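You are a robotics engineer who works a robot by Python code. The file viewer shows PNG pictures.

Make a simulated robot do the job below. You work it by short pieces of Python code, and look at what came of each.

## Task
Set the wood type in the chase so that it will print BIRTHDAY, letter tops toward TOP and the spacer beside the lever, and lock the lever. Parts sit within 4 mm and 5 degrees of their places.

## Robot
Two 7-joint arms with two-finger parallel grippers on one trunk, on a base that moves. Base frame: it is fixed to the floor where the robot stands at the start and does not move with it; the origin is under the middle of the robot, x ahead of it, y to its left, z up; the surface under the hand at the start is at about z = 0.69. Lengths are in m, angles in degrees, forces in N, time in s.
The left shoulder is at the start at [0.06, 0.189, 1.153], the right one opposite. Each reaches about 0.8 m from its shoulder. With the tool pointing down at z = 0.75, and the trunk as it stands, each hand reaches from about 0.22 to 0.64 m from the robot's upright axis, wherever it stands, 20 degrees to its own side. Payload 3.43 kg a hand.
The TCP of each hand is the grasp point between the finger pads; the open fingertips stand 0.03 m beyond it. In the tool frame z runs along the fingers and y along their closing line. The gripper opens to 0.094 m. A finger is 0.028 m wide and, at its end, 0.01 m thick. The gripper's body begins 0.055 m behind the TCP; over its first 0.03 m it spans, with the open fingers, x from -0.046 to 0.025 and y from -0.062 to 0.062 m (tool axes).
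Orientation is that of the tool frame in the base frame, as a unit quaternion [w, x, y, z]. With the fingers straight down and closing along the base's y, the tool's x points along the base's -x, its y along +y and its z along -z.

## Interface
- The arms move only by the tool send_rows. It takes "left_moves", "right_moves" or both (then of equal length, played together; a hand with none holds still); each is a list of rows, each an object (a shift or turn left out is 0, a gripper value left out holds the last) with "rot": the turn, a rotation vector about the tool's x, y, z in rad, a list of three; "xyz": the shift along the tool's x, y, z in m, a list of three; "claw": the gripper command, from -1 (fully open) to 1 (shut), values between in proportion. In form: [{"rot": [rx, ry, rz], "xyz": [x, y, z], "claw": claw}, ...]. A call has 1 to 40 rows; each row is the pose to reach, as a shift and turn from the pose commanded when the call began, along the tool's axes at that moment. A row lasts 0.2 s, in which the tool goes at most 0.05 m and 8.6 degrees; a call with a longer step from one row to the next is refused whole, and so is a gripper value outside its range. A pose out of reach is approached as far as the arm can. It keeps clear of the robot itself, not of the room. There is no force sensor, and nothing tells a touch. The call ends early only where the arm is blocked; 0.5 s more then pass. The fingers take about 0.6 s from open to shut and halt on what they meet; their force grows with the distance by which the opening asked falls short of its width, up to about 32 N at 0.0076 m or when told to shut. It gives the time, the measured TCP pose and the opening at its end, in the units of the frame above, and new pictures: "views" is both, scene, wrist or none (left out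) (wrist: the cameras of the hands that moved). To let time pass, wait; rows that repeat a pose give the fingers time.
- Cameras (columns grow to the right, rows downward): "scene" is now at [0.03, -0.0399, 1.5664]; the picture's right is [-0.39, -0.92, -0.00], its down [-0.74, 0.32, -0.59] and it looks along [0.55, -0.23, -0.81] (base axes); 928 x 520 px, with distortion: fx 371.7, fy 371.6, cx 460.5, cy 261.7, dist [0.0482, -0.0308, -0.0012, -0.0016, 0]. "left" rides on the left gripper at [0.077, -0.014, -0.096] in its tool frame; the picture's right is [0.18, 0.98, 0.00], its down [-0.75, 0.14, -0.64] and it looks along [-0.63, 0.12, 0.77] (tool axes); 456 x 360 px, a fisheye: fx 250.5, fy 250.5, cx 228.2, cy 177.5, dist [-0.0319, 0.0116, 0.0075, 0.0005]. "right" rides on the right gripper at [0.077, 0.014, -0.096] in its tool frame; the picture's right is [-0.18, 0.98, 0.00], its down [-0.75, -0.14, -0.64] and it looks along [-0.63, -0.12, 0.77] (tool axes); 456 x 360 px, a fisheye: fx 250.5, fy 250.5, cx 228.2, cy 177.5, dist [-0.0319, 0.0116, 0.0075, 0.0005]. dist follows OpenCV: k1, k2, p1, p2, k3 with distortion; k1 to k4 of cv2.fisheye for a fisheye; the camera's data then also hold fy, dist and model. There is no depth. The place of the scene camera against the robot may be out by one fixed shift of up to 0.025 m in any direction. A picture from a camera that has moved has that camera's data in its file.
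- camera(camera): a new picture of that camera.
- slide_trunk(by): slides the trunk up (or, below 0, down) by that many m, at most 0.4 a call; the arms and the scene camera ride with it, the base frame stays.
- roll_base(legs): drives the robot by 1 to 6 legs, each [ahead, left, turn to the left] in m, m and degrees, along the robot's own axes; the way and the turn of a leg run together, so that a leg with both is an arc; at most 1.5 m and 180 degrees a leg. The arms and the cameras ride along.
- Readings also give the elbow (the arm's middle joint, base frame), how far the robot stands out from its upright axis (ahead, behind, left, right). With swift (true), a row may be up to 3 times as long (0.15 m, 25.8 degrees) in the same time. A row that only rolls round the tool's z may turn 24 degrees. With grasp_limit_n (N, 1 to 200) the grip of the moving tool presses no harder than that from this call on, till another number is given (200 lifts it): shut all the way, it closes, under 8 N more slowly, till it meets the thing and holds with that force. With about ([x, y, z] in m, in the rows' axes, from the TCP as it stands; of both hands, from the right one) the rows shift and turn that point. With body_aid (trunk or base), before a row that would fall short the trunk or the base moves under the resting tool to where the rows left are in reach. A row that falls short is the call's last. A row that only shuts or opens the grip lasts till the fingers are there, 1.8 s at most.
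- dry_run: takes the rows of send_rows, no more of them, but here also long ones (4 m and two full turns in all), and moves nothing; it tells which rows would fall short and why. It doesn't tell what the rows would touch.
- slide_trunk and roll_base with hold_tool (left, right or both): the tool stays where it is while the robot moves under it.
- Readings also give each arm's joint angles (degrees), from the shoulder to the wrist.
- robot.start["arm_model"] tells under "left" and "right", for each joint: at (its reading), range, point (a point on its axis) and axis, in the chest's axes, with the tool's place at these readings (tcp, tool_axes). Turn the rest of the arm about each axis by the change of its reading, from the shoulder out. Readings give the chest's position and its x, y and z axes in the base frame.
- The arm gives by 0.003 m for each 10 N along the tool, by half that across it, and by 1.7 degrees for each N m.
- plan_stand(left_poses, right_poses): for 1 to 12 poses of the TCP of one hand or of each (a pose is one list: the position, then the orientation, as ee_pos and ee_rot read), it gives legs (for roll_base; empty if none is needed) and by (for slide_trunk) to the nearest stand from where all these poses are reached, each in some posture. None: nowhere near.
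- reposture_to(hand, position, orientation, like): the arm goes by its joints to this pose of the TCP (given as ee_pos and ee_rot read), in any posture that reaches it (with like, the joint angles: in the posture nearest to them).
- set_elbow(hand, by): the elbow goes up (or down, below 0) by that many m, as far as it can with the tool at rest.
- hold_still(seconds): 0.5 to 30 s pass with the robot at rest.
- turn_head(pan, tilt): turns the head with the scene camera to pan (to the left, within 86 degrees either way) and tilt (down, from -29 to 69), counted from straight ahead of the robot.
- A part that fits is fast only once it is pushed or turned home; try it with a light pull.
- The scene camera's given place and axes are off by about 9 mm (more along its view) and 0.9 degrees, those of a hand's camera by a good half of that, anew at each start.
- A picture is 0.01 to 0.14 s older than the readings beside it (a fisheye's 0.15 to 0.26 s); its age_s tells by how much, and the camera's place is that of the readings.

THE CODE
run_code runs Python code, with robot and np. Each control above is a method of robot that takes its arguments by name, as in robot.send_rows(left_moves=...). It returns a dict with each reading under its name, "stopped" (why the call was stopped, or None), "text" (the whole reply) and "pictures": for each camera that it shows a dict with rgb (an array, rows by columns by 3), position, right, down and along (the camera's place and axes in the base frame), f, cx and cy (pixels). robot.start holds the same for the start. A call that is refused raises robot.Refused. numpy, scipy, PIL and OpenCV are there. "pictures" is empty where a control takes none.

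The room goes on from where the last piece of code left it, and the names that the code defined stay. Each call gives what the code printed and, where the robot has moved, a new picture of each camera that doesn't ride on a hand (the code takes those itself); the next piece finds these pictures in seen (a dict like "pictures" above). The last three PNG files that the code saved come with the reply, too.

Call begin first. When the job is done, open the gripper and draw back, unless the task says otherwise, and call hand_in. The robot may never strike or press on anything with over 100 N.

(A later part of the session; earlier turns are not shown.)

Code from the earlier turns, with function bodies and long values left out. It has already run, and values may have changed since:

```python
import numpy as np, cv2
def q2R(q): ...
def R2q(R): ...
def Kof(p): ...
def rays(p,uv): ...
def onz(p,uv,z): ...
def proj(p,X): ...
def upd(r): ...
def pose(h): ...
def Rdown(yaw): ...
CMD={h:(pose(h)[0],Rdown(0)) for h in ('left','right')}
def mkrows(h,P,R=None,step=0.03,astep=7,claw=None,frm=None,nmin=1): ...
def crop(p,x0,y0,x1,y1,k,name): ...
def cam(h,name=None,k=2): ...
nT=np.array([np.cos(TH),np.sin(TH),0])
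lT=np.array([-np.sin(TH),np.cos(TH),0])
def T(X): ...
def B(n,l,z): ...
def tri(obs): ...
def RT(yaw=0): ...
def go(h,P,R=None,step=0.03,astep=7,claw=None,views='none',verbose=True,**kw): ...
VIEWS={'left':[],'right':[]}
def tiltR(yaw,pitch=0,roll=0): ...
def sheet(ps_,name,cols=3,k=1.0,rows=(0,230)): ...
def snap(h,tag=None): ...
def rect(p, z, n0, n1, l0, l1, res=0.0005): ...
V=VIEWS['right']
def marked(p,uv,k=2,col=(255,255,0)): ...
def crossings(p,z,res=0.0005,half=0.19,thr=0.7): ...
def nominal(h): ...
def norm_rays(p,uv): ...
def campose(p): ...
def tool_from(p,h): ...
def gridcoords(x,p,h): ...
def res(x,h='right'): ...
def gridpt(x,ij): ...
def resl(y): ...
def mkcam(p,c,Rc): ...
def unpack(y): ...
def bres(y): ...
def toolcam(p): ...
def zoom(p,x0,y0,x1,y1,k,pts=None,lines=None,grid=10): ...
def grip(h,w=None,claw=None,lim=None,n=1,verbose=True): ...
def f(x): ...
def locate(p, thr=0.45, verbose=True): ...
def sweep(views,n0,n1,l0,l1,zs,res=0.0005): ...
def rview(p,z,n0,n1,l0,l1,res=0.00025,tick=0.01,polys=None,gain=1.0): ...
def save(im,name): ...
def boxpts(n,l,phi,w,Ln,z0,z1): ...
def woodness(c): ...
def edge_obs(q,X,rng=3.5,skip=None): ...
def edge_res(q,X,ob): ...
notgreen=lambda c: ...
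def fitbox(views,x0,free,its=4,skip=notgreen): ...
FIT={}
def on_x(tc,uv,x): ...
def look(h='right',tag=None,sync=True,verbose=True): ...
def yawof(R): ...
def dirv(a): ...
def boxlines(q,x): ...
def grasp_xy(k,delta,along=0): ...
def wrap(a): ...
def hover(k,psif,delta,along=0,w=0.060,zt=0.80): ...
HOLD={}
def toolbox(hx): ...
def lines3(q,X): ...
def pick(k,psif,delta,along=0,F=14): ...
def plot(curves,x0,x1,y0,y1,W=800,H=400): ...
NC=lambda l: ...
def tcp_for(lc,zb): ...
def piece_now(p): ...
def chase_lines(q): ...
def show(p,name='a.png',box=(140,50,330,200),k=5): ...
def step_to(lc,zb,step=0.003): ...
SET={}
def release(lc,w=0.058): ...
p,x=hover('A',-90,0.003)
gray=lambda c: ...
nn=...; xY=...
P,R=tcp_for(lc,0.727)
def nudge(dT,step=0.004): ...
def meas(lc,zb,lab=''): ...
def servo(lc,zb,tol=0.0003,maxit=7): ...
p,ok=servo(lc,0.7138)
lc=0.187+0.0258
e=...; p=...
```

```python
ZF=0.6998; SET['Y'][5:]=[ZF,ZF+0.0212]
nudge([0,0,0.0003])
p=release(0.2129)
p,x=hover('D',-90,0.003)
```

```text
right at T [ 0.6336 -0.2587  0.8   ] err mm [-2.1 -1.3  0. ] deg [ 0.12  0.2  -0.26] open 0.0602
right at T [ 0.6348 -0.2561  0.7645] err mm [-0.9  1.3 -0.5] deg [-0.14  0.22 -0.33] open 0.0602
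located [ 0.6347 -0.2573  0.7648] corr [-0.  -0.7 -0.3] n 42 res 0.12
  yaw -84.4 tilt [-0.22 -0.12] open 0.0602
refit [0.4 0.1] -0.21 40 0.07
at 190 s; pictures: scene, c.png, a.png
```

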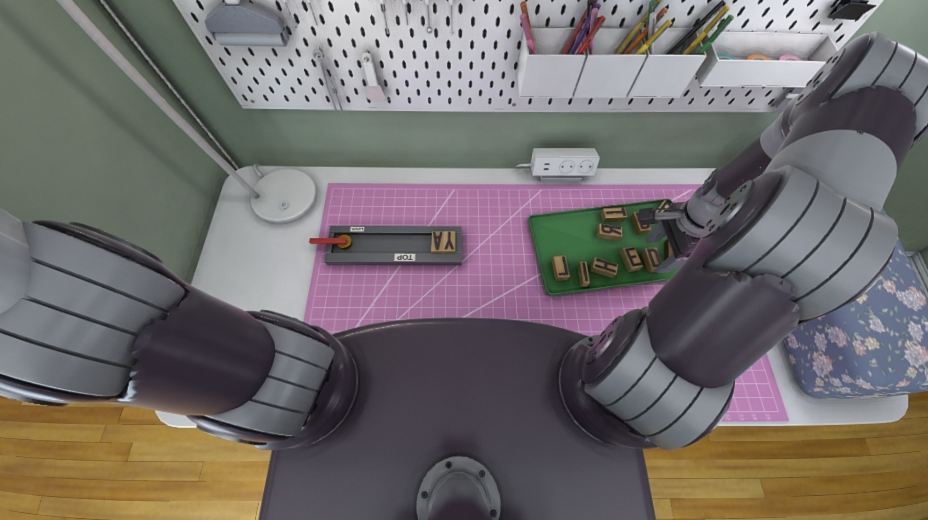

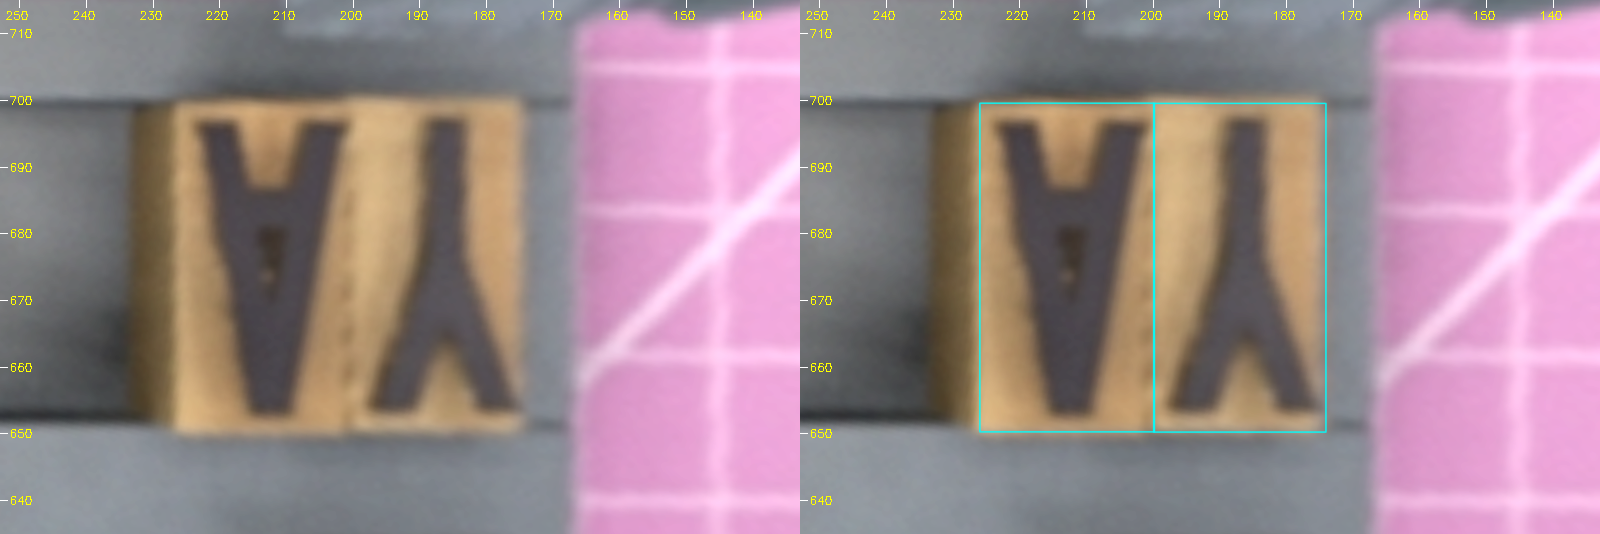

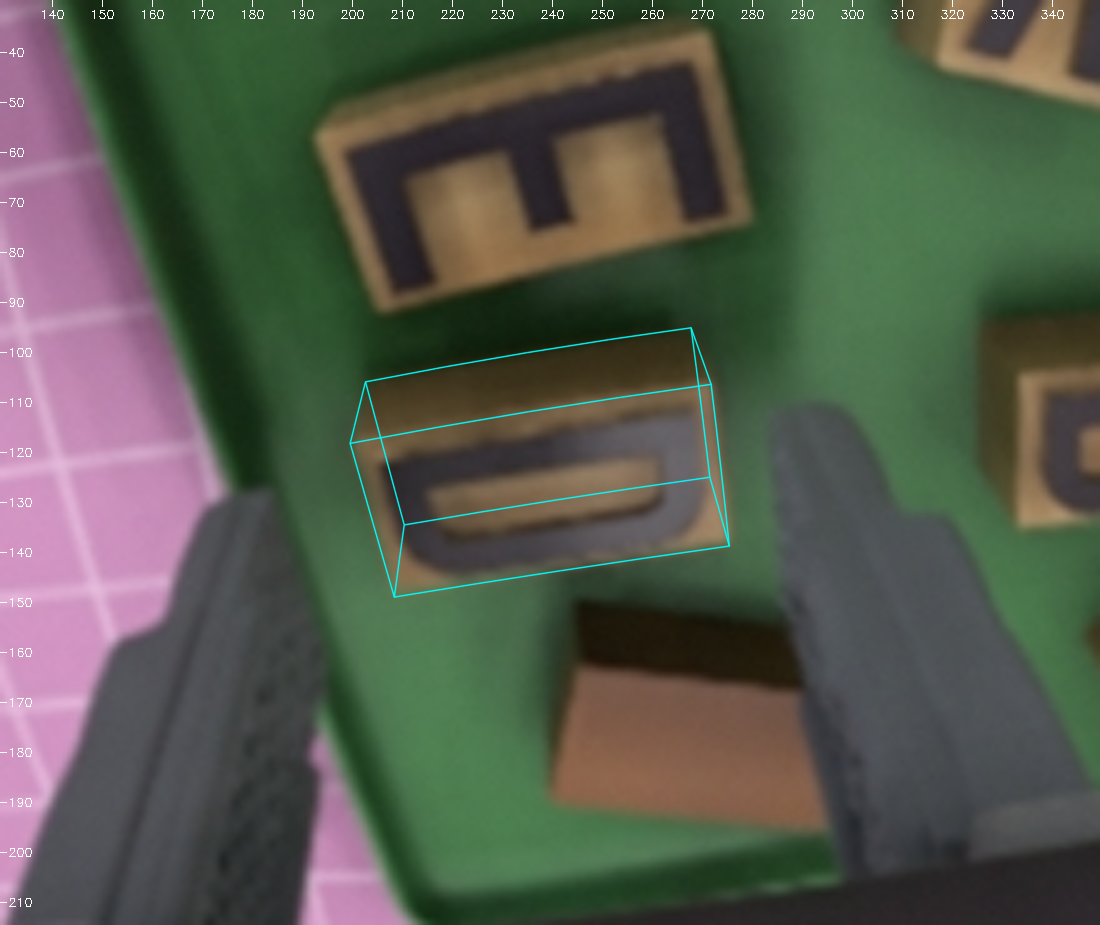

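```python
def carry(lprev_face,gap=0.003):
    k=HOLD['k']; w=FIT[k][3]; lc=lprev_face+w/2+gap
    P,R=tcp_for(lc,0.745); go('right',P,R,step=0.03); look(verbose=False)
    P,R=tcp_for(lc,0.728); go('right',P,R,step=0.012,verbose=False)
    p,ok=servo(lc,0.728,tol=0.001)
    nudge([0,0,0.7138-0.728],0.006)
    p,ok=servo(lc,0.7138); show(p,'c.png'); HOLD['lc']=lc; HOLD['ok']=ok
    return p
def insert(lprev_face,push=0.0012):
    k=HOLD['k']; w=FIT[k][3]; lc=HOLD['lc']; assert HOLD['ok']
    nudge([0,0,-0.005],0.003); p1,e,_,_=meas(lc,0.7088,'enter')
    if e[2]>0.0014:
        show(p1); nudge([0,0,0.005]); raise RuntimeError('did not enter')
    nudge([0,0,0.7018-0.7088-e[2]],0.003); p2,e,_,_=meas(lc,0.7018,'in')
    if e[2]>0.0012: show(p2); raise RuntimeError('stuck')
    lt=lprev_face+w/2
    nudge([0,(lt-push)-(lc+e[1]),0],0.002); p,e,_,_=meas(lt,0.7018,'slide')
    nudge([0,min(push+e[1],0.001)*0.6,0.6999-0.7018-e[2]],0.002); p,e,_,_=meas(lt,0.6999,'down')
    show(p,'b.png')
    return lt+e[1]
ZG=0.7392
FIT['D'][:3]=(FIT['D'][:3]+x[:3])/2; FIT['D'][3]=0.0258
p=pick('D',-90,0.003)
face=0.2259
p=carry(face)
```

```text
right at T [ 0.6364 -0.257   0.7403] err mm [0.5 0.3 1.1] deg [ 0.35 -0.08  0.26] open 0.0602
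located [ 0.6357 -0.2578  0.7393] corr [ 0.2 -0.2 -0.1] n 35 res 0.1
  yaw -83.92 tilt [-0.17  0.37] open 0.0602
  off mm [-0.2 -0.5  0.1]
opening 0.0493 None
located [ 0.636  -0.2578  0.7396] corr [0.1 0.1 0.6] n 37 res 0.09
  yaw -83.97 tilt [-0.02  0.36] open 0.0493
in hand [-0.0028  0.0002  0.      0.0258  0.0498  0.0233  0.0445] was off y -0.0
right at T [ 0.6361 -0.2552  0.7842] err mm [ 0.2  2.1 -0.8] deg [-0.1   0.06  0.19] open 0.0493
located [ 0.6369 -0.2565  0.7846] corr [ 0.4 -0.5 -0.2] n 48 res 0.11
  yaw -83.97 tilt [-0.1  -0.12] open 0.0493
right at T [0.6757 0.2449 0.7901] err mm [0.9 0.4 0.6] deg [-0.07 -0.51 -0.1 ] open 0.0493
servo piece [0.6749 0.2416 0.7272] err mm [-0.04 -0.16 -0.84] yaw -0.08 tilt [-0.07 -0.12] open 0.0493
servo piece [0.6744 0.2414 0.7132] err mm [-0.56 -0.42 -0.62] yaw -0.08 tilt [-0.06 -0.13] open 0.0493
servo piece [0.6754 0.2421 0.7134] err mm [ 0.44  0.28 -0.38] yaw -0.08 tilt [-0.06 -0.12] open 0.0493
servo piece [0.6752 0.242  0.7134] err mm [ 0.26  0.16 -0.35] yaw -0.08 tilt [-0.06 -0.12] open 0.0493
at 204 s; pictures: scene, a.png, b.png, c.png
```

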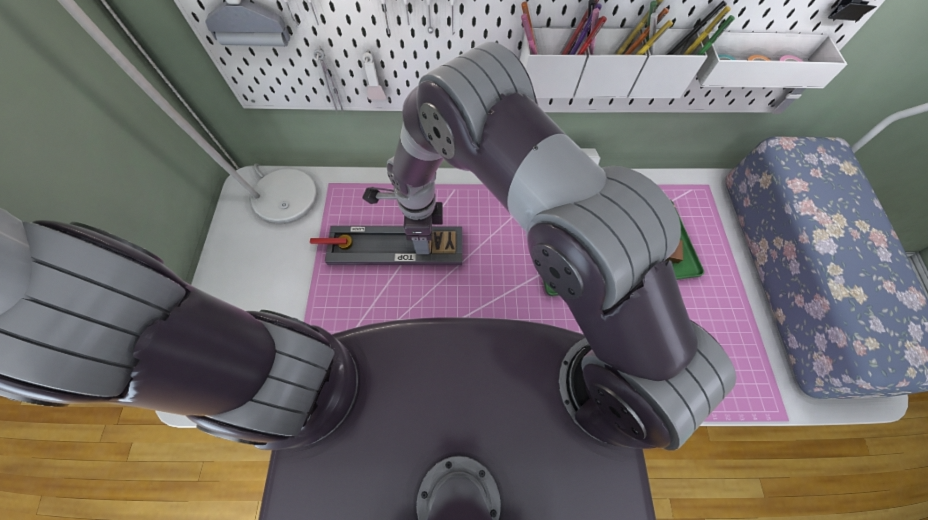

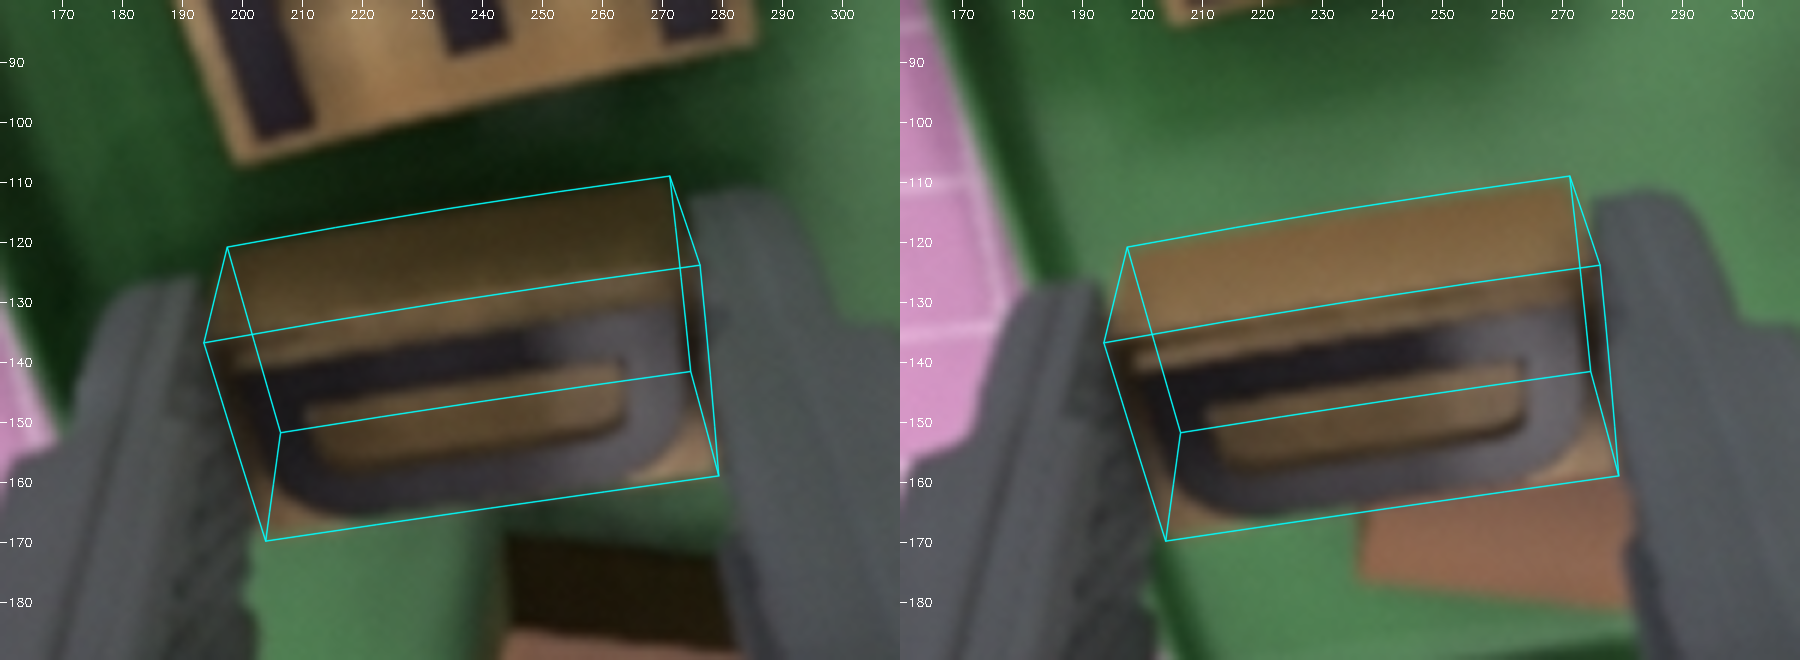

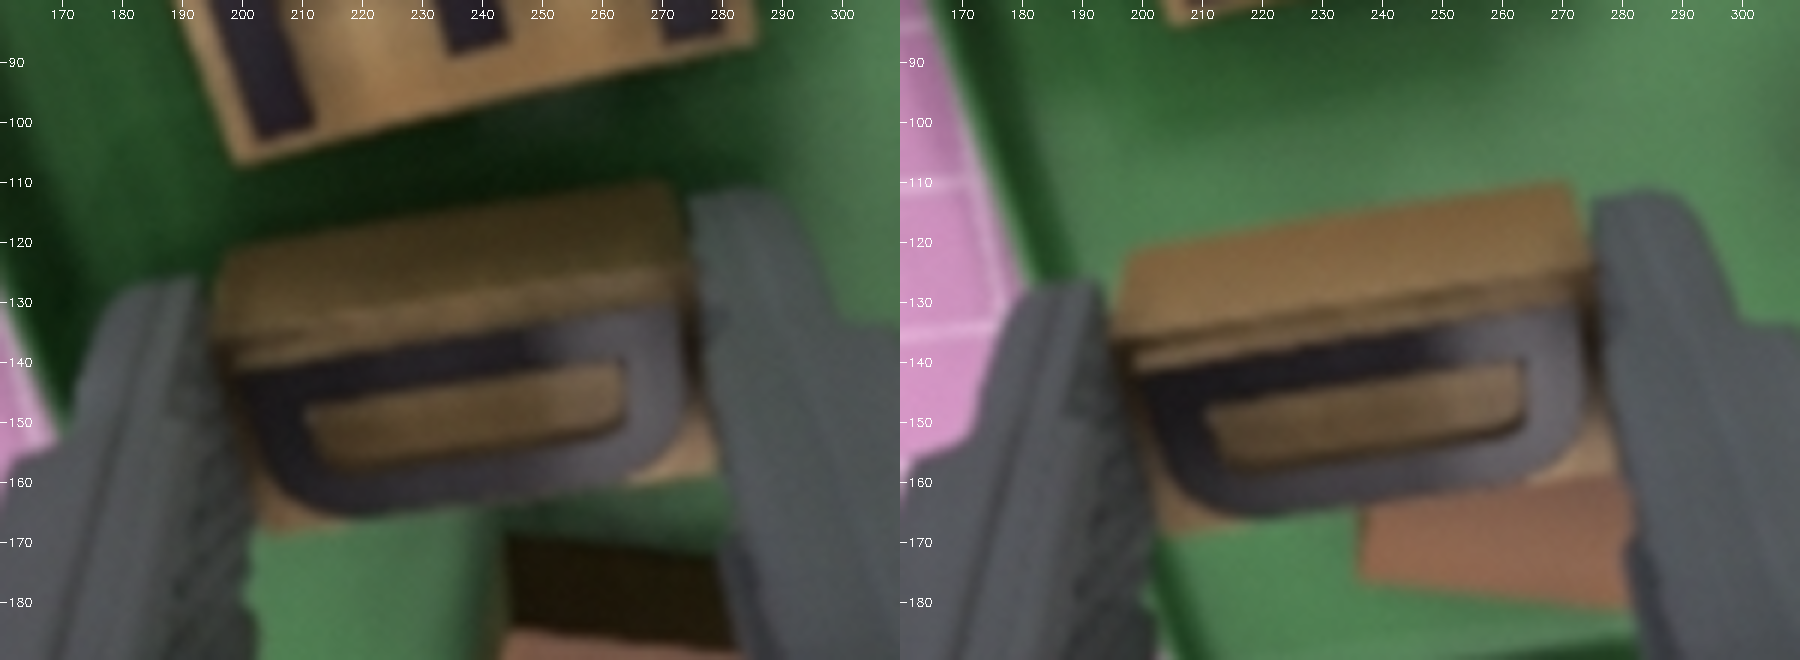

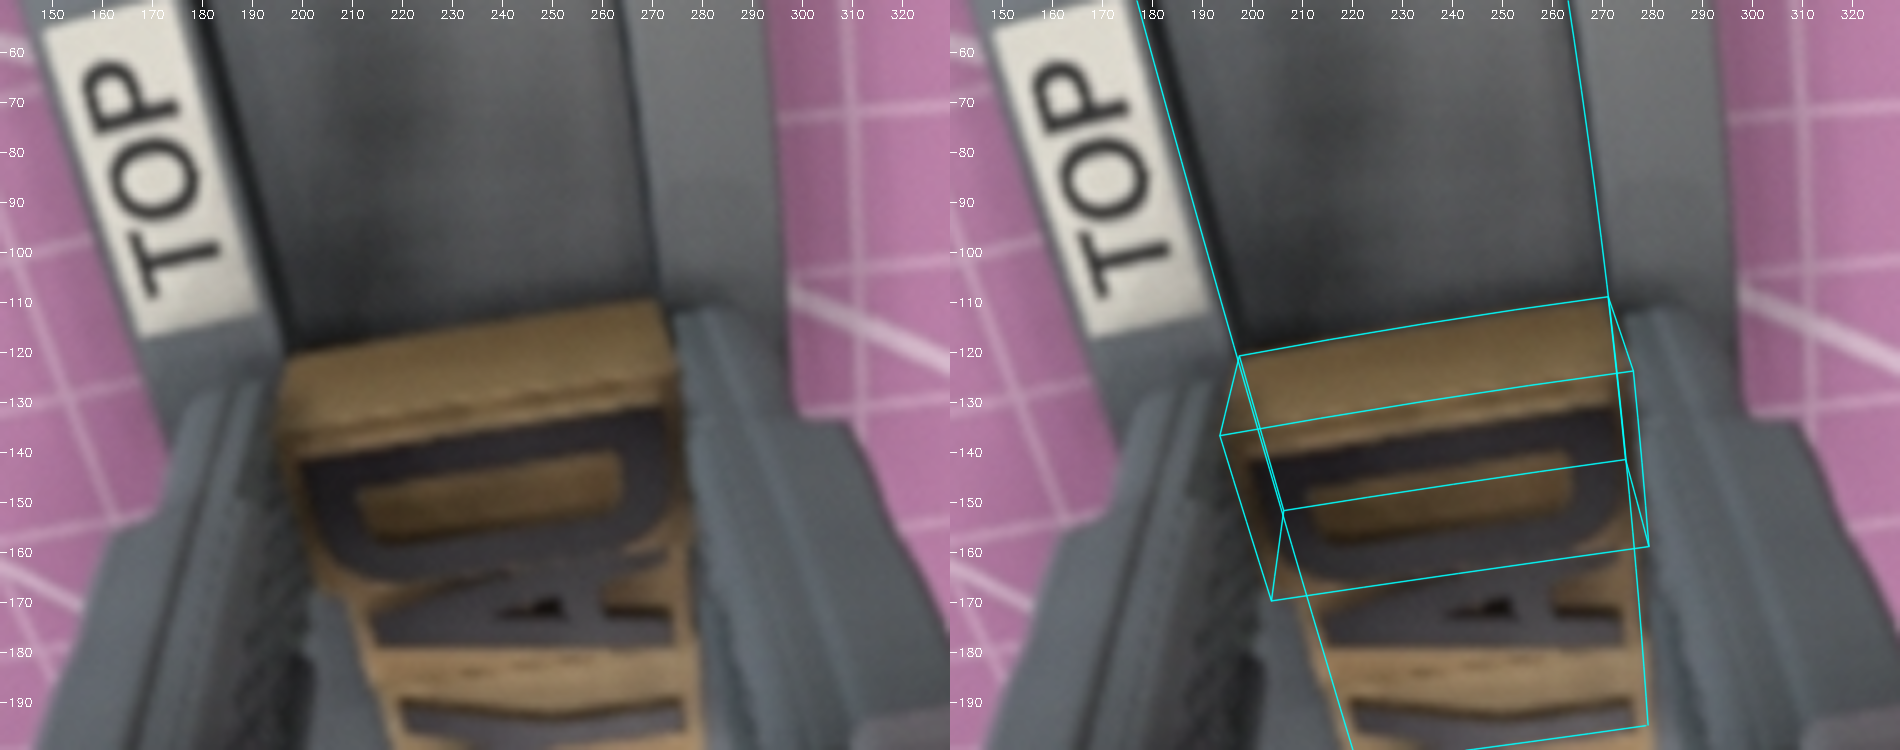

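```python
lc=insert(face)
p=release(lc); face=lc+0.0129; print('face',face)
def poly_dist(A,Bp):
    def seg(p,a,b):
        t=np.clip((p-a)@(b-a)/((b-a)@(b-a)),0,1); return np.linalg.norm(p-a-t*(b-a))
    d=min(min(seg(p,Q[i],Q[(i+1)%4]) for p in P for i in range(4)) for P,Q in ((A,Bp),(Bp,A)))
    inter,_=cv2.intersectConvexConvex((A*1000).astype(np.float32),(Bp*1000).astype(np.float32))
    return -d if inter>0 else d
def clearance(k,delta,along,w):
    g=grasp_xy(k,delta,along); phi=FIT[k][2]; out={}
    for s_ in (1,-1):
        c=g+s_*(w/2+0.0055)*dirv(phi); F=T(boxpts(c[0],c[1],phi,0.028,0.011,0,0)[:4])[:,:2]
        for j in FIT:
            if j==k or j in SET: continue
            d=poly_dist(F,T(boxpts(*FIT[j])[:4])[:,:2])
            if d<0.012: out[(s_,j)]=round(d*1000,1)
    return out
for k,dl,al,w in [('H',0.003,0,0.056),('H',0.004,-0.001,0.055),('T',0.003,0,0.056),('T',0.003,-0.001,0.056),('R',0.003,0,0.06),('I',0.009,0,0.06),('I',0.005,0,0.06),('B',0.003,0,0.06),('S',0.002,0,0.06)]:
    print(k,dl,al,w,clearance(k,dl,al,w))
```

```text
enter piece [0.6751 0.2414 0.7093] err mm [ 0.09 -0.42  0.52] yaw -0.07 tilt [-0.07 -0.12] open 0.0493
in piece [0.675  0.241  0.7013] err mm [ 0.02 -0.76 -0.47] yaw -0.09 tilt [ 0.01 -0.1 ] open 0.0493
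slide piece [0.675  0.2393 0.7014] err mm [ 0.05  0.47 -0.37] yaw -0.11 tilt [0.01 0.08] open 0.0493
down piece [0.675  0.2393 0.7001] err mm [0.04 0.54 0.24] yaw -0.1 tilt [ 0.06 -0.01] open 0.0493
face 0.2522396803533206
H 0.003 0 0.056 {(1, 'I'): np.float64(0.1), (-1, 'E'): np.float64(10.2)}
H 0.004 -0.001 0.055 {(1, 'I'): np.float64(1.8), (-1, 'E'): np.float64(9.2)}
T 0.003 0 0.056 {(1, 'P'): np.float64(3.8), (-1, 'R'): np.float64(10.6)}
T 0.003 -0.001 0.056 {(1, 'P'): np.float64(4.8), (-1, 'R'): np.float64(10.4)}
R 0.003 0 0.06 {}
I 0.009 0 0.06 {(1, 'H'): np.float64(3.1)}
I 0.005 0 0.06 {(1, 'H'): np.float64(6.8)}
B 0.003 0 0.06 {(1, 'P'): np.float64(5.3)}
S 0.002 0 0.06 {}
at 212 s; pictures: scene, b.png, c.png
```

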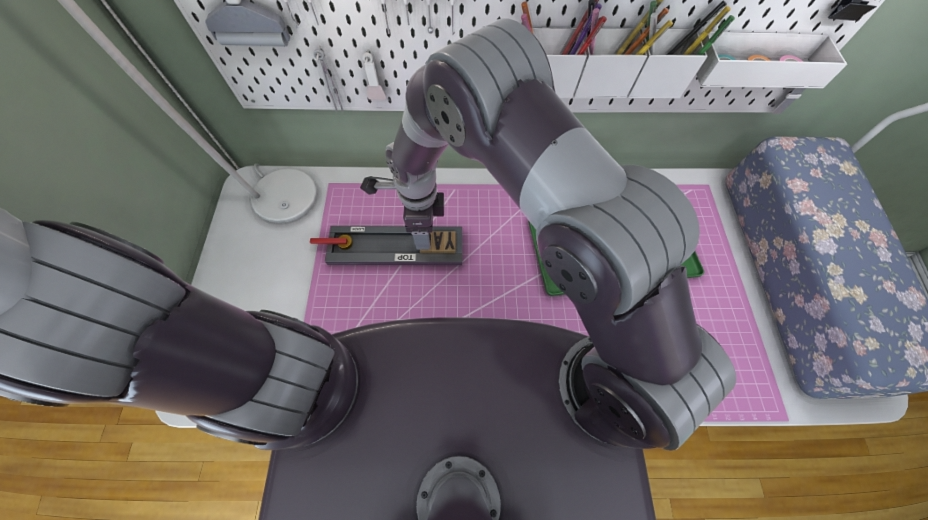

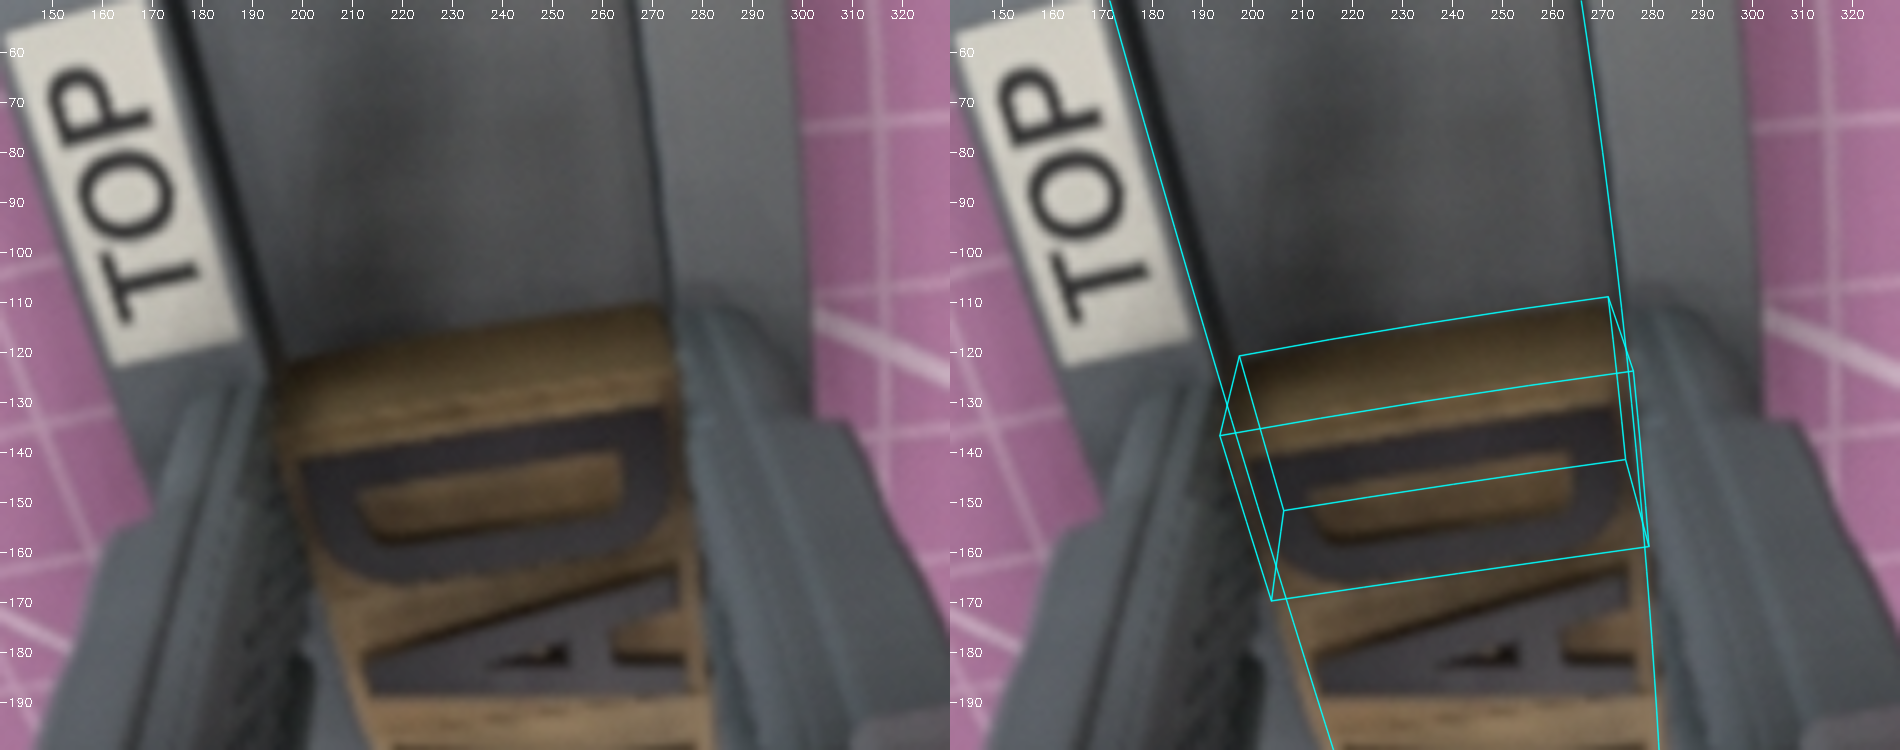

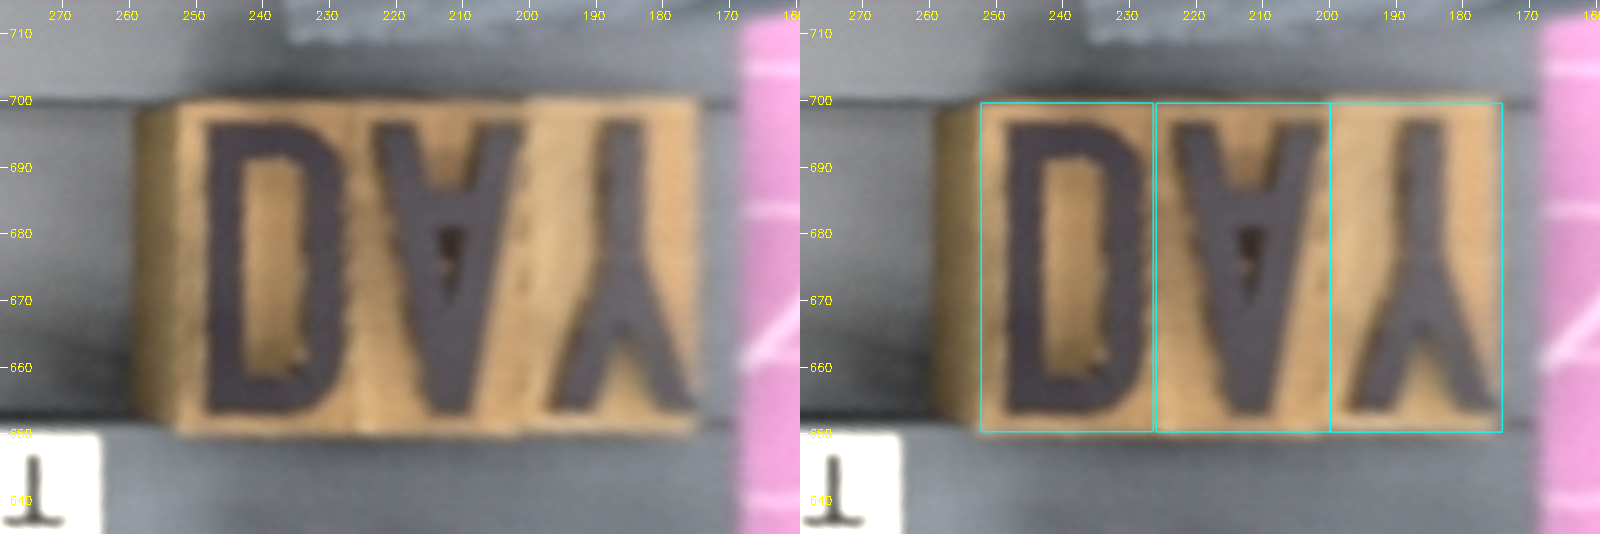

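```python
print(clearance('H',0.0055,-0.001,0.055))
p,x=hover('H',90,0.0055,-0.001,w=0.055)
def local(p,x,z,res=0.0001,m=0.006):
    a=np.arange(0.025+m,-0.025-m,-res); b=np.arange(0.013+m,-0.013-m,-res); Bb,Aa=np.meshgrid(b,a)
    nl=x[:2]+Aa[...,None]*dirv(x[2])+Bb[...,None]*dirv(x[2]+90)
    X=nl[...,:1]*nT+nl[...,1:]*lT+np.array([0,0,z]); uv=proj(p['cal'],X.reshape(-1,3)).reshape(Aa.shape+(2,)).astype(np.float32)
    return cv2.remap(p['rgb'],uv[...,0],uv[...,1],cv2.INTER_CUBIC)
ims=[local(q,FIT['H'],0.7185) for q in (p,V[0],V[3])]
save(np.hstack(ims+[ims[0][::-1,::-1]]),'b.png')
```

```text
{(1, 'I'): np.float64(2.3), (-1, 'E'): np.float64(8.5)}
right at T [ 0.6208 -0.1552  0.7975] err mm [-1.5 -0.8 -2.5] deg [0.46 0.12 0.26] open 0.055
right at T [ 0.6225 -0.155   0.7637] err mm [ 0.2 -0.6 -1.3] deg [0.34 0.23 0.  ] open 0.055
located [ 0.622  -0.154   0.7632] corr [ 0.   0.9 -0.5] n 38 res 0.09
  yaw -19.72 tilt [-0.13  0.31] open 0.055
refit [0.1 0.4] -0.2 36 0.12
at 216 s; pictures: scene, a.png, b.png
```

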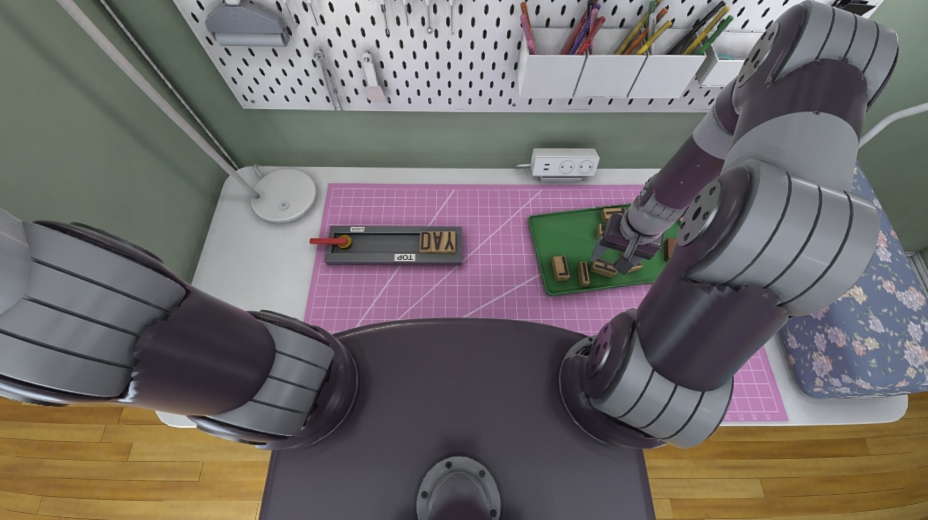

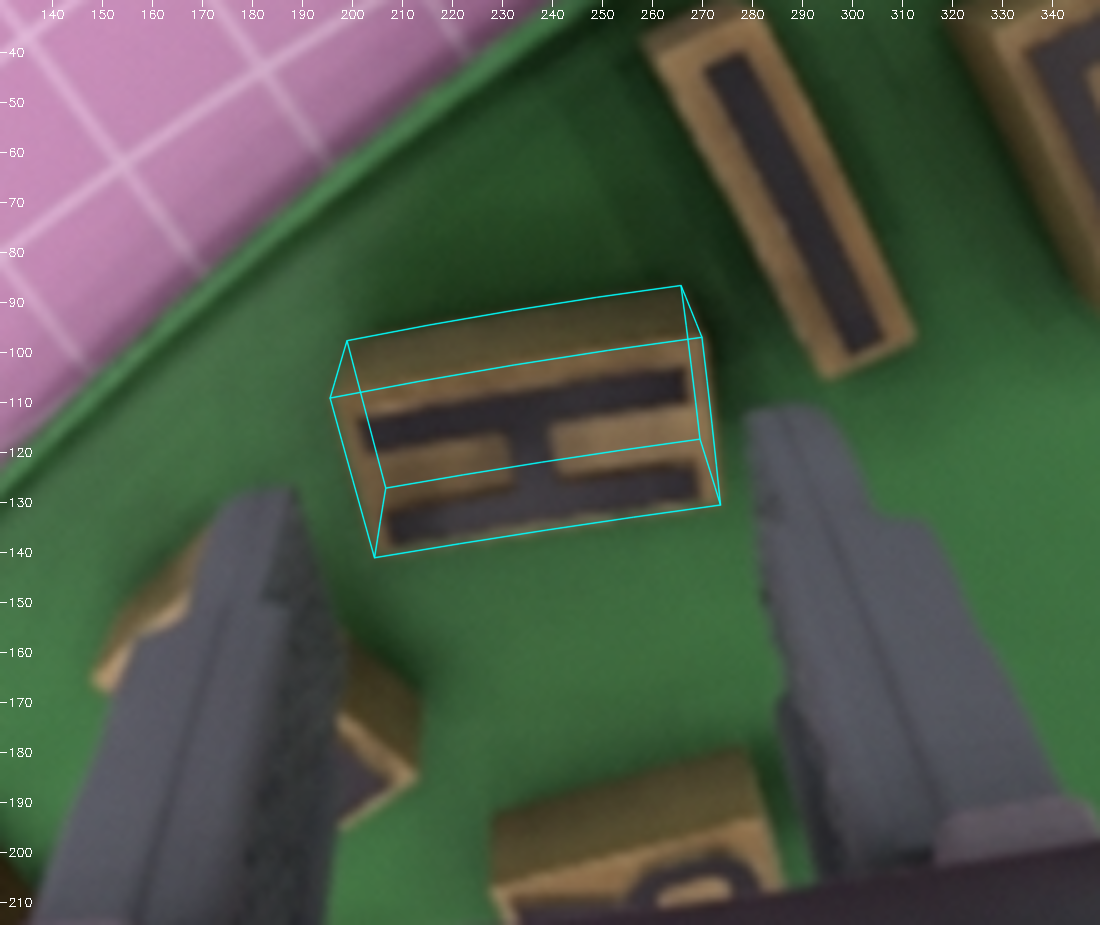

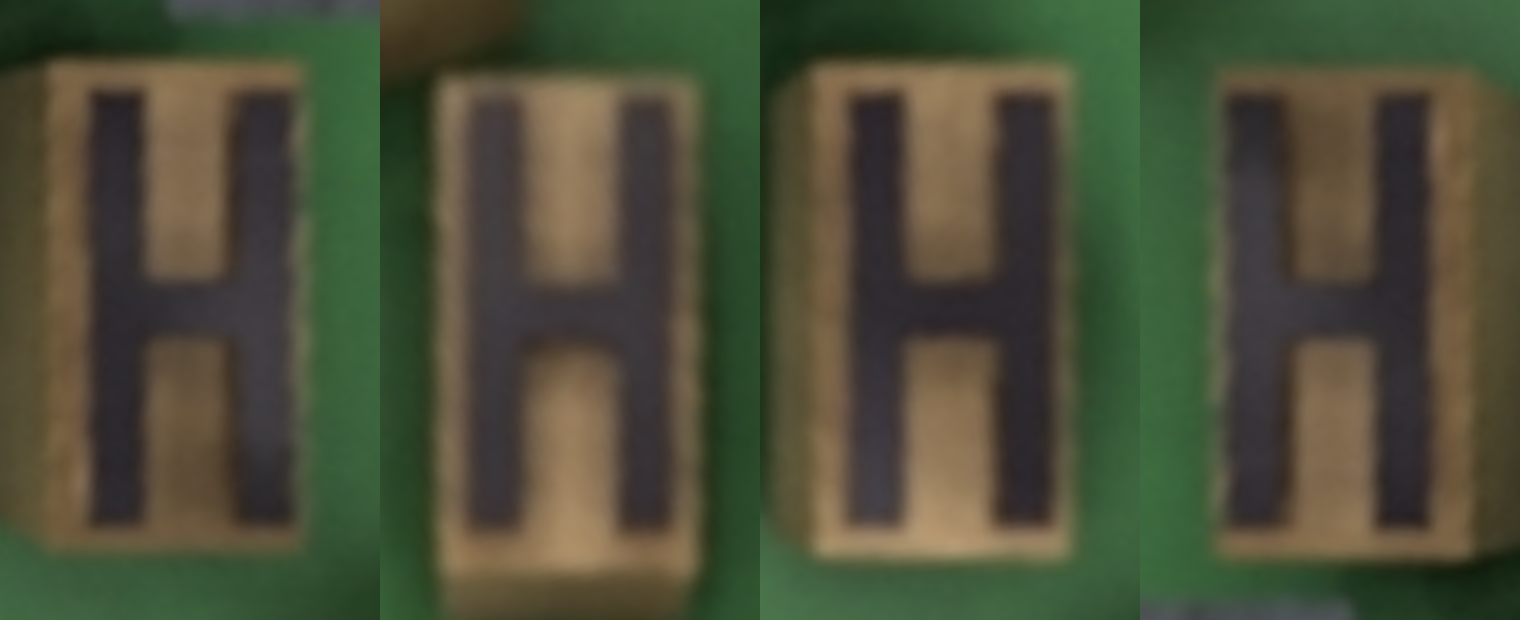

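```python
def pick(k,psif,delta,along=0,F=14):
    psi=wrap(FIT[k][2]-psif); g=grasp_xy(k,delta,along)
    go('right',B(g[0],g[1],0.753),RT(psi),step=0.01,verbose=False)
    for it in range(4):
        p=look(sync=False,verbose=False); e=T(p['Pv'])[0]-np.r_[g,0.753]; print('  above off mm',(e*1000).round(1),'yaw',round(wrap(yawof(p['Rv'])-psi),2))
        if np.abs(e[:2]).max()<0.0005: break
        nudge(-e*0.75)
    nudge([0,0,ZG-0.753-e[2]],0.005)
    p=look(tag='down'+k,sync=False,verbose=False); e=T(p['Pv'])[0]-np.r_[g,ZG]; print('  down off mm',(e*1000).round(1))
    if e[2]>0.0018: raise RuntimeError('did not come down')
    if abs(e[2])>0.0006: nudge([0,0,-e[2]*0.8])
    grip('right',claw=1,lim=F)
    p1=look(tag='shut'+k,sync=False,verbose=False)
    x=FIT[k]; c=p1['Rv'].T@(B(x[0],x[1],x[5])-p1['Pv'])
    hx=np.array([c[0],0.0002,0,x[3],x[4],c[2]-0.0212,c[2]]); print('in hand',hx.round(4),'was off y',round(c[1],4))
    HOLD.update(k=k,hx=hx,psif=psif)
    nudge([0,0,0.785-ZG],0.015)
    p2=look(tag='up'+k,verbose=False)
    save(np.hstack([zoom(p2,160,80,310,190,6),zoom(p2,160,80,310,190,6,lines=lines3(toolcam(p2),toolbox(hx)))]),'a.png')
    return p2
FIT['H'][:3]=(FIT['H'][:3]+x[:3])/2; FIT['H'][3]=0.026
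p=pick('H',90,0.0055,-0.001)
face=0.2521
p=carry(face)
```

```text
above off mm [ 0.4 -0.6 -0.4] yaw -0.1
  above off mm [-0.1 -0.3  0.4] yaw -0.11
  down off mm [0.4 0.5 0.6]
opening 0.0493 None
in hand [0.0054 0.0002 0.     0.026  0.0498 0.0235 0.0447] was off y 0.0011
right at T [0.6754 0.2744 0.7901] err mm [0.2 1.  0.4] deg [-0.03 -0.25 -0.1 ] open 0.0493
servo piece [0.6751 0.2678 0.7275] err mm [ 0.12 -0.25 -0.53] yaw -0.18 tilt [ 0.13 -0.09] open 0.0493
servo piece [0.6762 0.2674 0.7141] err mm [ 1.17 -0.71  0.32] yaw -0.18 tilt [ 0.12 -0.08] open 0.0493
servo piece [0.6749 0.2682 0.7133] err mm [-0.13  0.13 -0.54] yaw -0.18 tilt [ 0.12 -0.09] open 0.0493
at 232 s; pictures: scene, a.png, c.png
```

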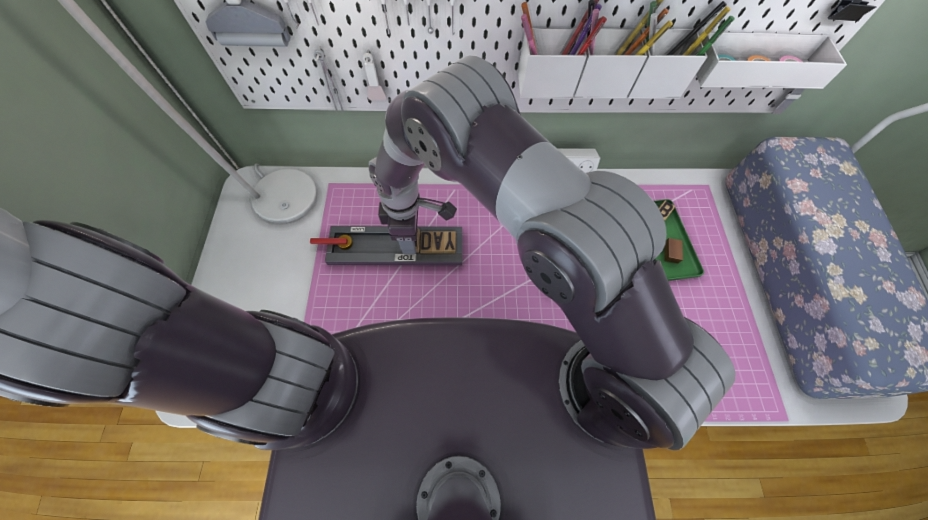

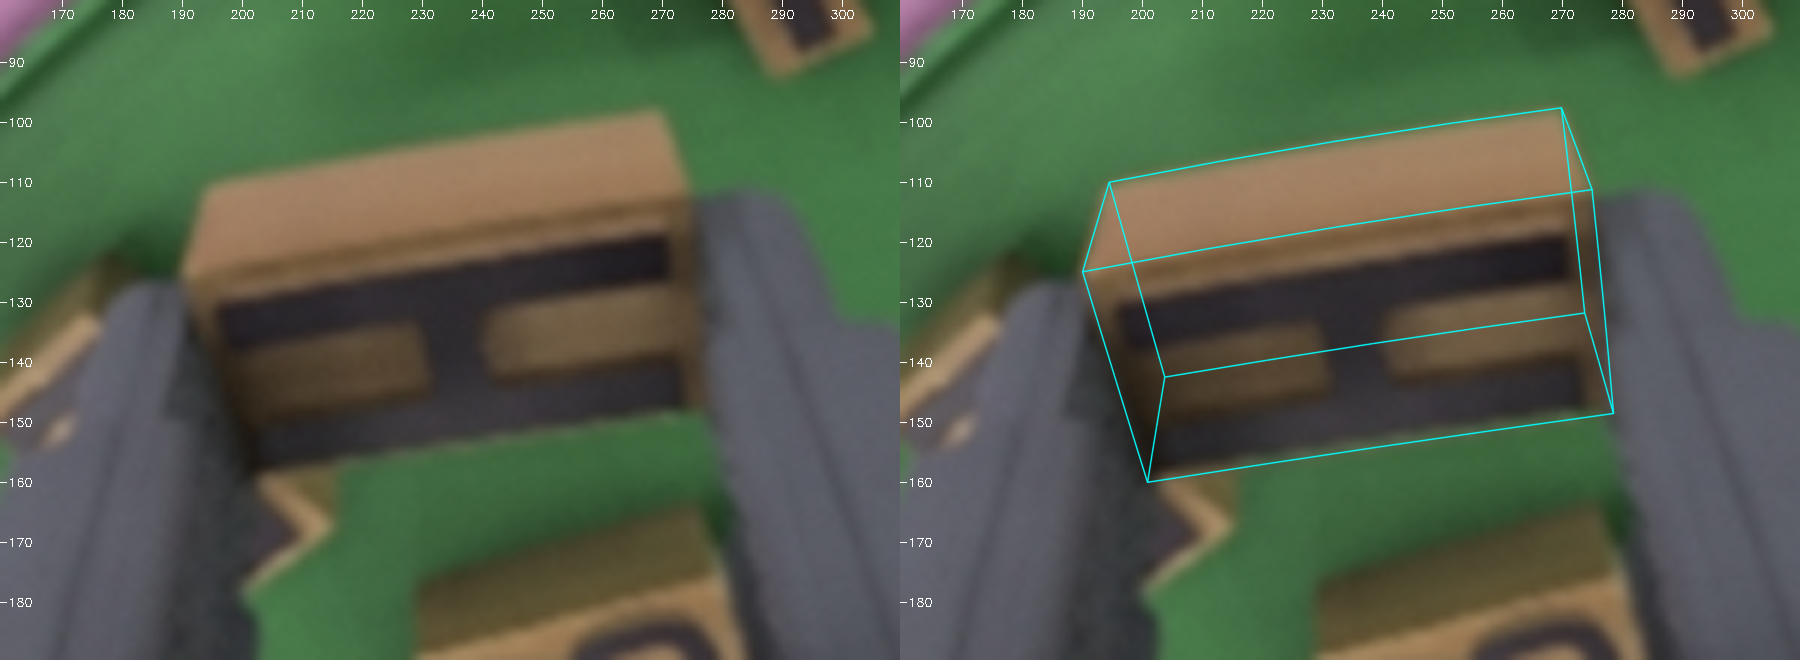

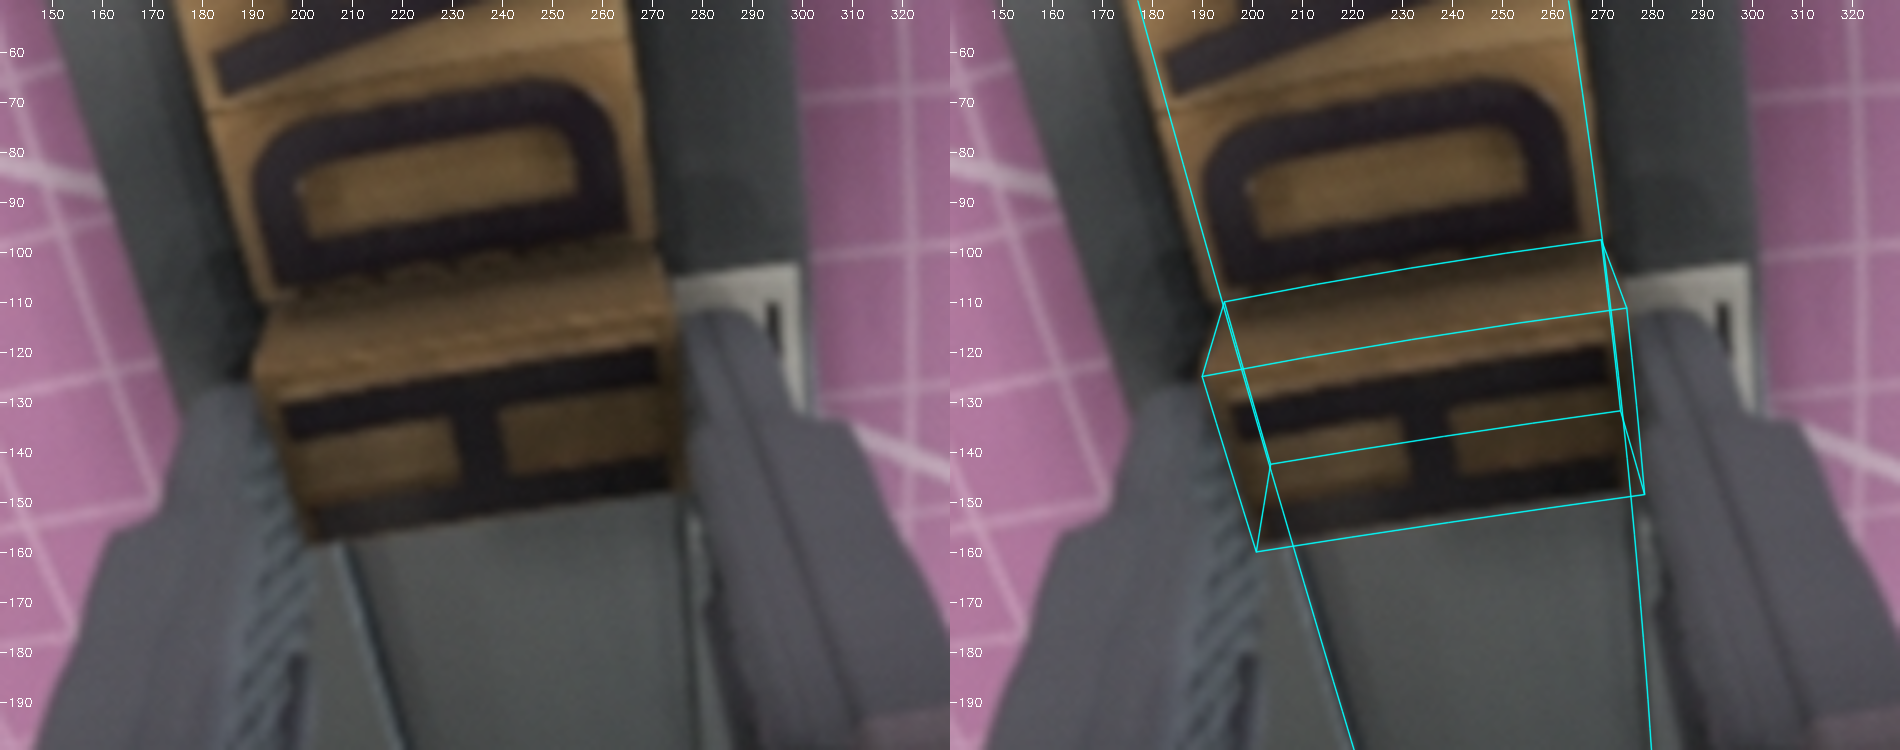

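```python
lc=insert(face)
p=release(lc); face=lc+0.013; print('face',face)
go('right',B(0.70,0.0,0.80),RT(40),step=0.035)
p,x=hover('T',-90,0.003,-0.0005,w=0.057)
```

```text
enter piece [0.675  0.2685 0.7087] err mm [-0.03  0.42 -0.11] yaw -0.18 tilt [ 0.12 -0.1 ] open 0.0493
in piece [0.6756 0.2681 0.7012] err mm [ 0.56  0.03 -0.57] yaw -0.21 tilt [ 0.1  -0.07] open 0.0493
slide piece [0.6753 0.2651 0.7014] err mm [ 0.25  0.04 -0.42] yaw -0.16 tilt [0.21 0.11] open 0.0493
down piece [0.675  0.2652 0.6997] err mm [-0.    0.11 -0.18] yaw -0.19 tilt [0.16 0.03] open 0.0493
face 0.2782125805368636
right at T [ 7.025e-01 -5.000e-04  8.011e-01] err mm [ 2.5 -0.5  1.1] deg [0.61 0.1  0.13] open 0.0585
right at T [ 0.7519 -0.1988  0.7993] err mm [ 2.9 -2.7 -0.7] deg [0.06 0.25 0.04] open 0.0572
right at T [ 0.7528 -0.1973  0.7651] err mm [ 3.8 -1.2  0.1] deg [0.06 0.25 0.17] open 0.0572
located [ 0.7511 -0.197   0.7651] corr [-1.   0.  -0.2] n 13 res 0.11
  yaw 3.56 tilt [-0.2   0.08] open 0.0572
refit [0.  0.4] -0.01 62 0.1
at 245 s; pictures: scene, b.png, c.png, a.png
```

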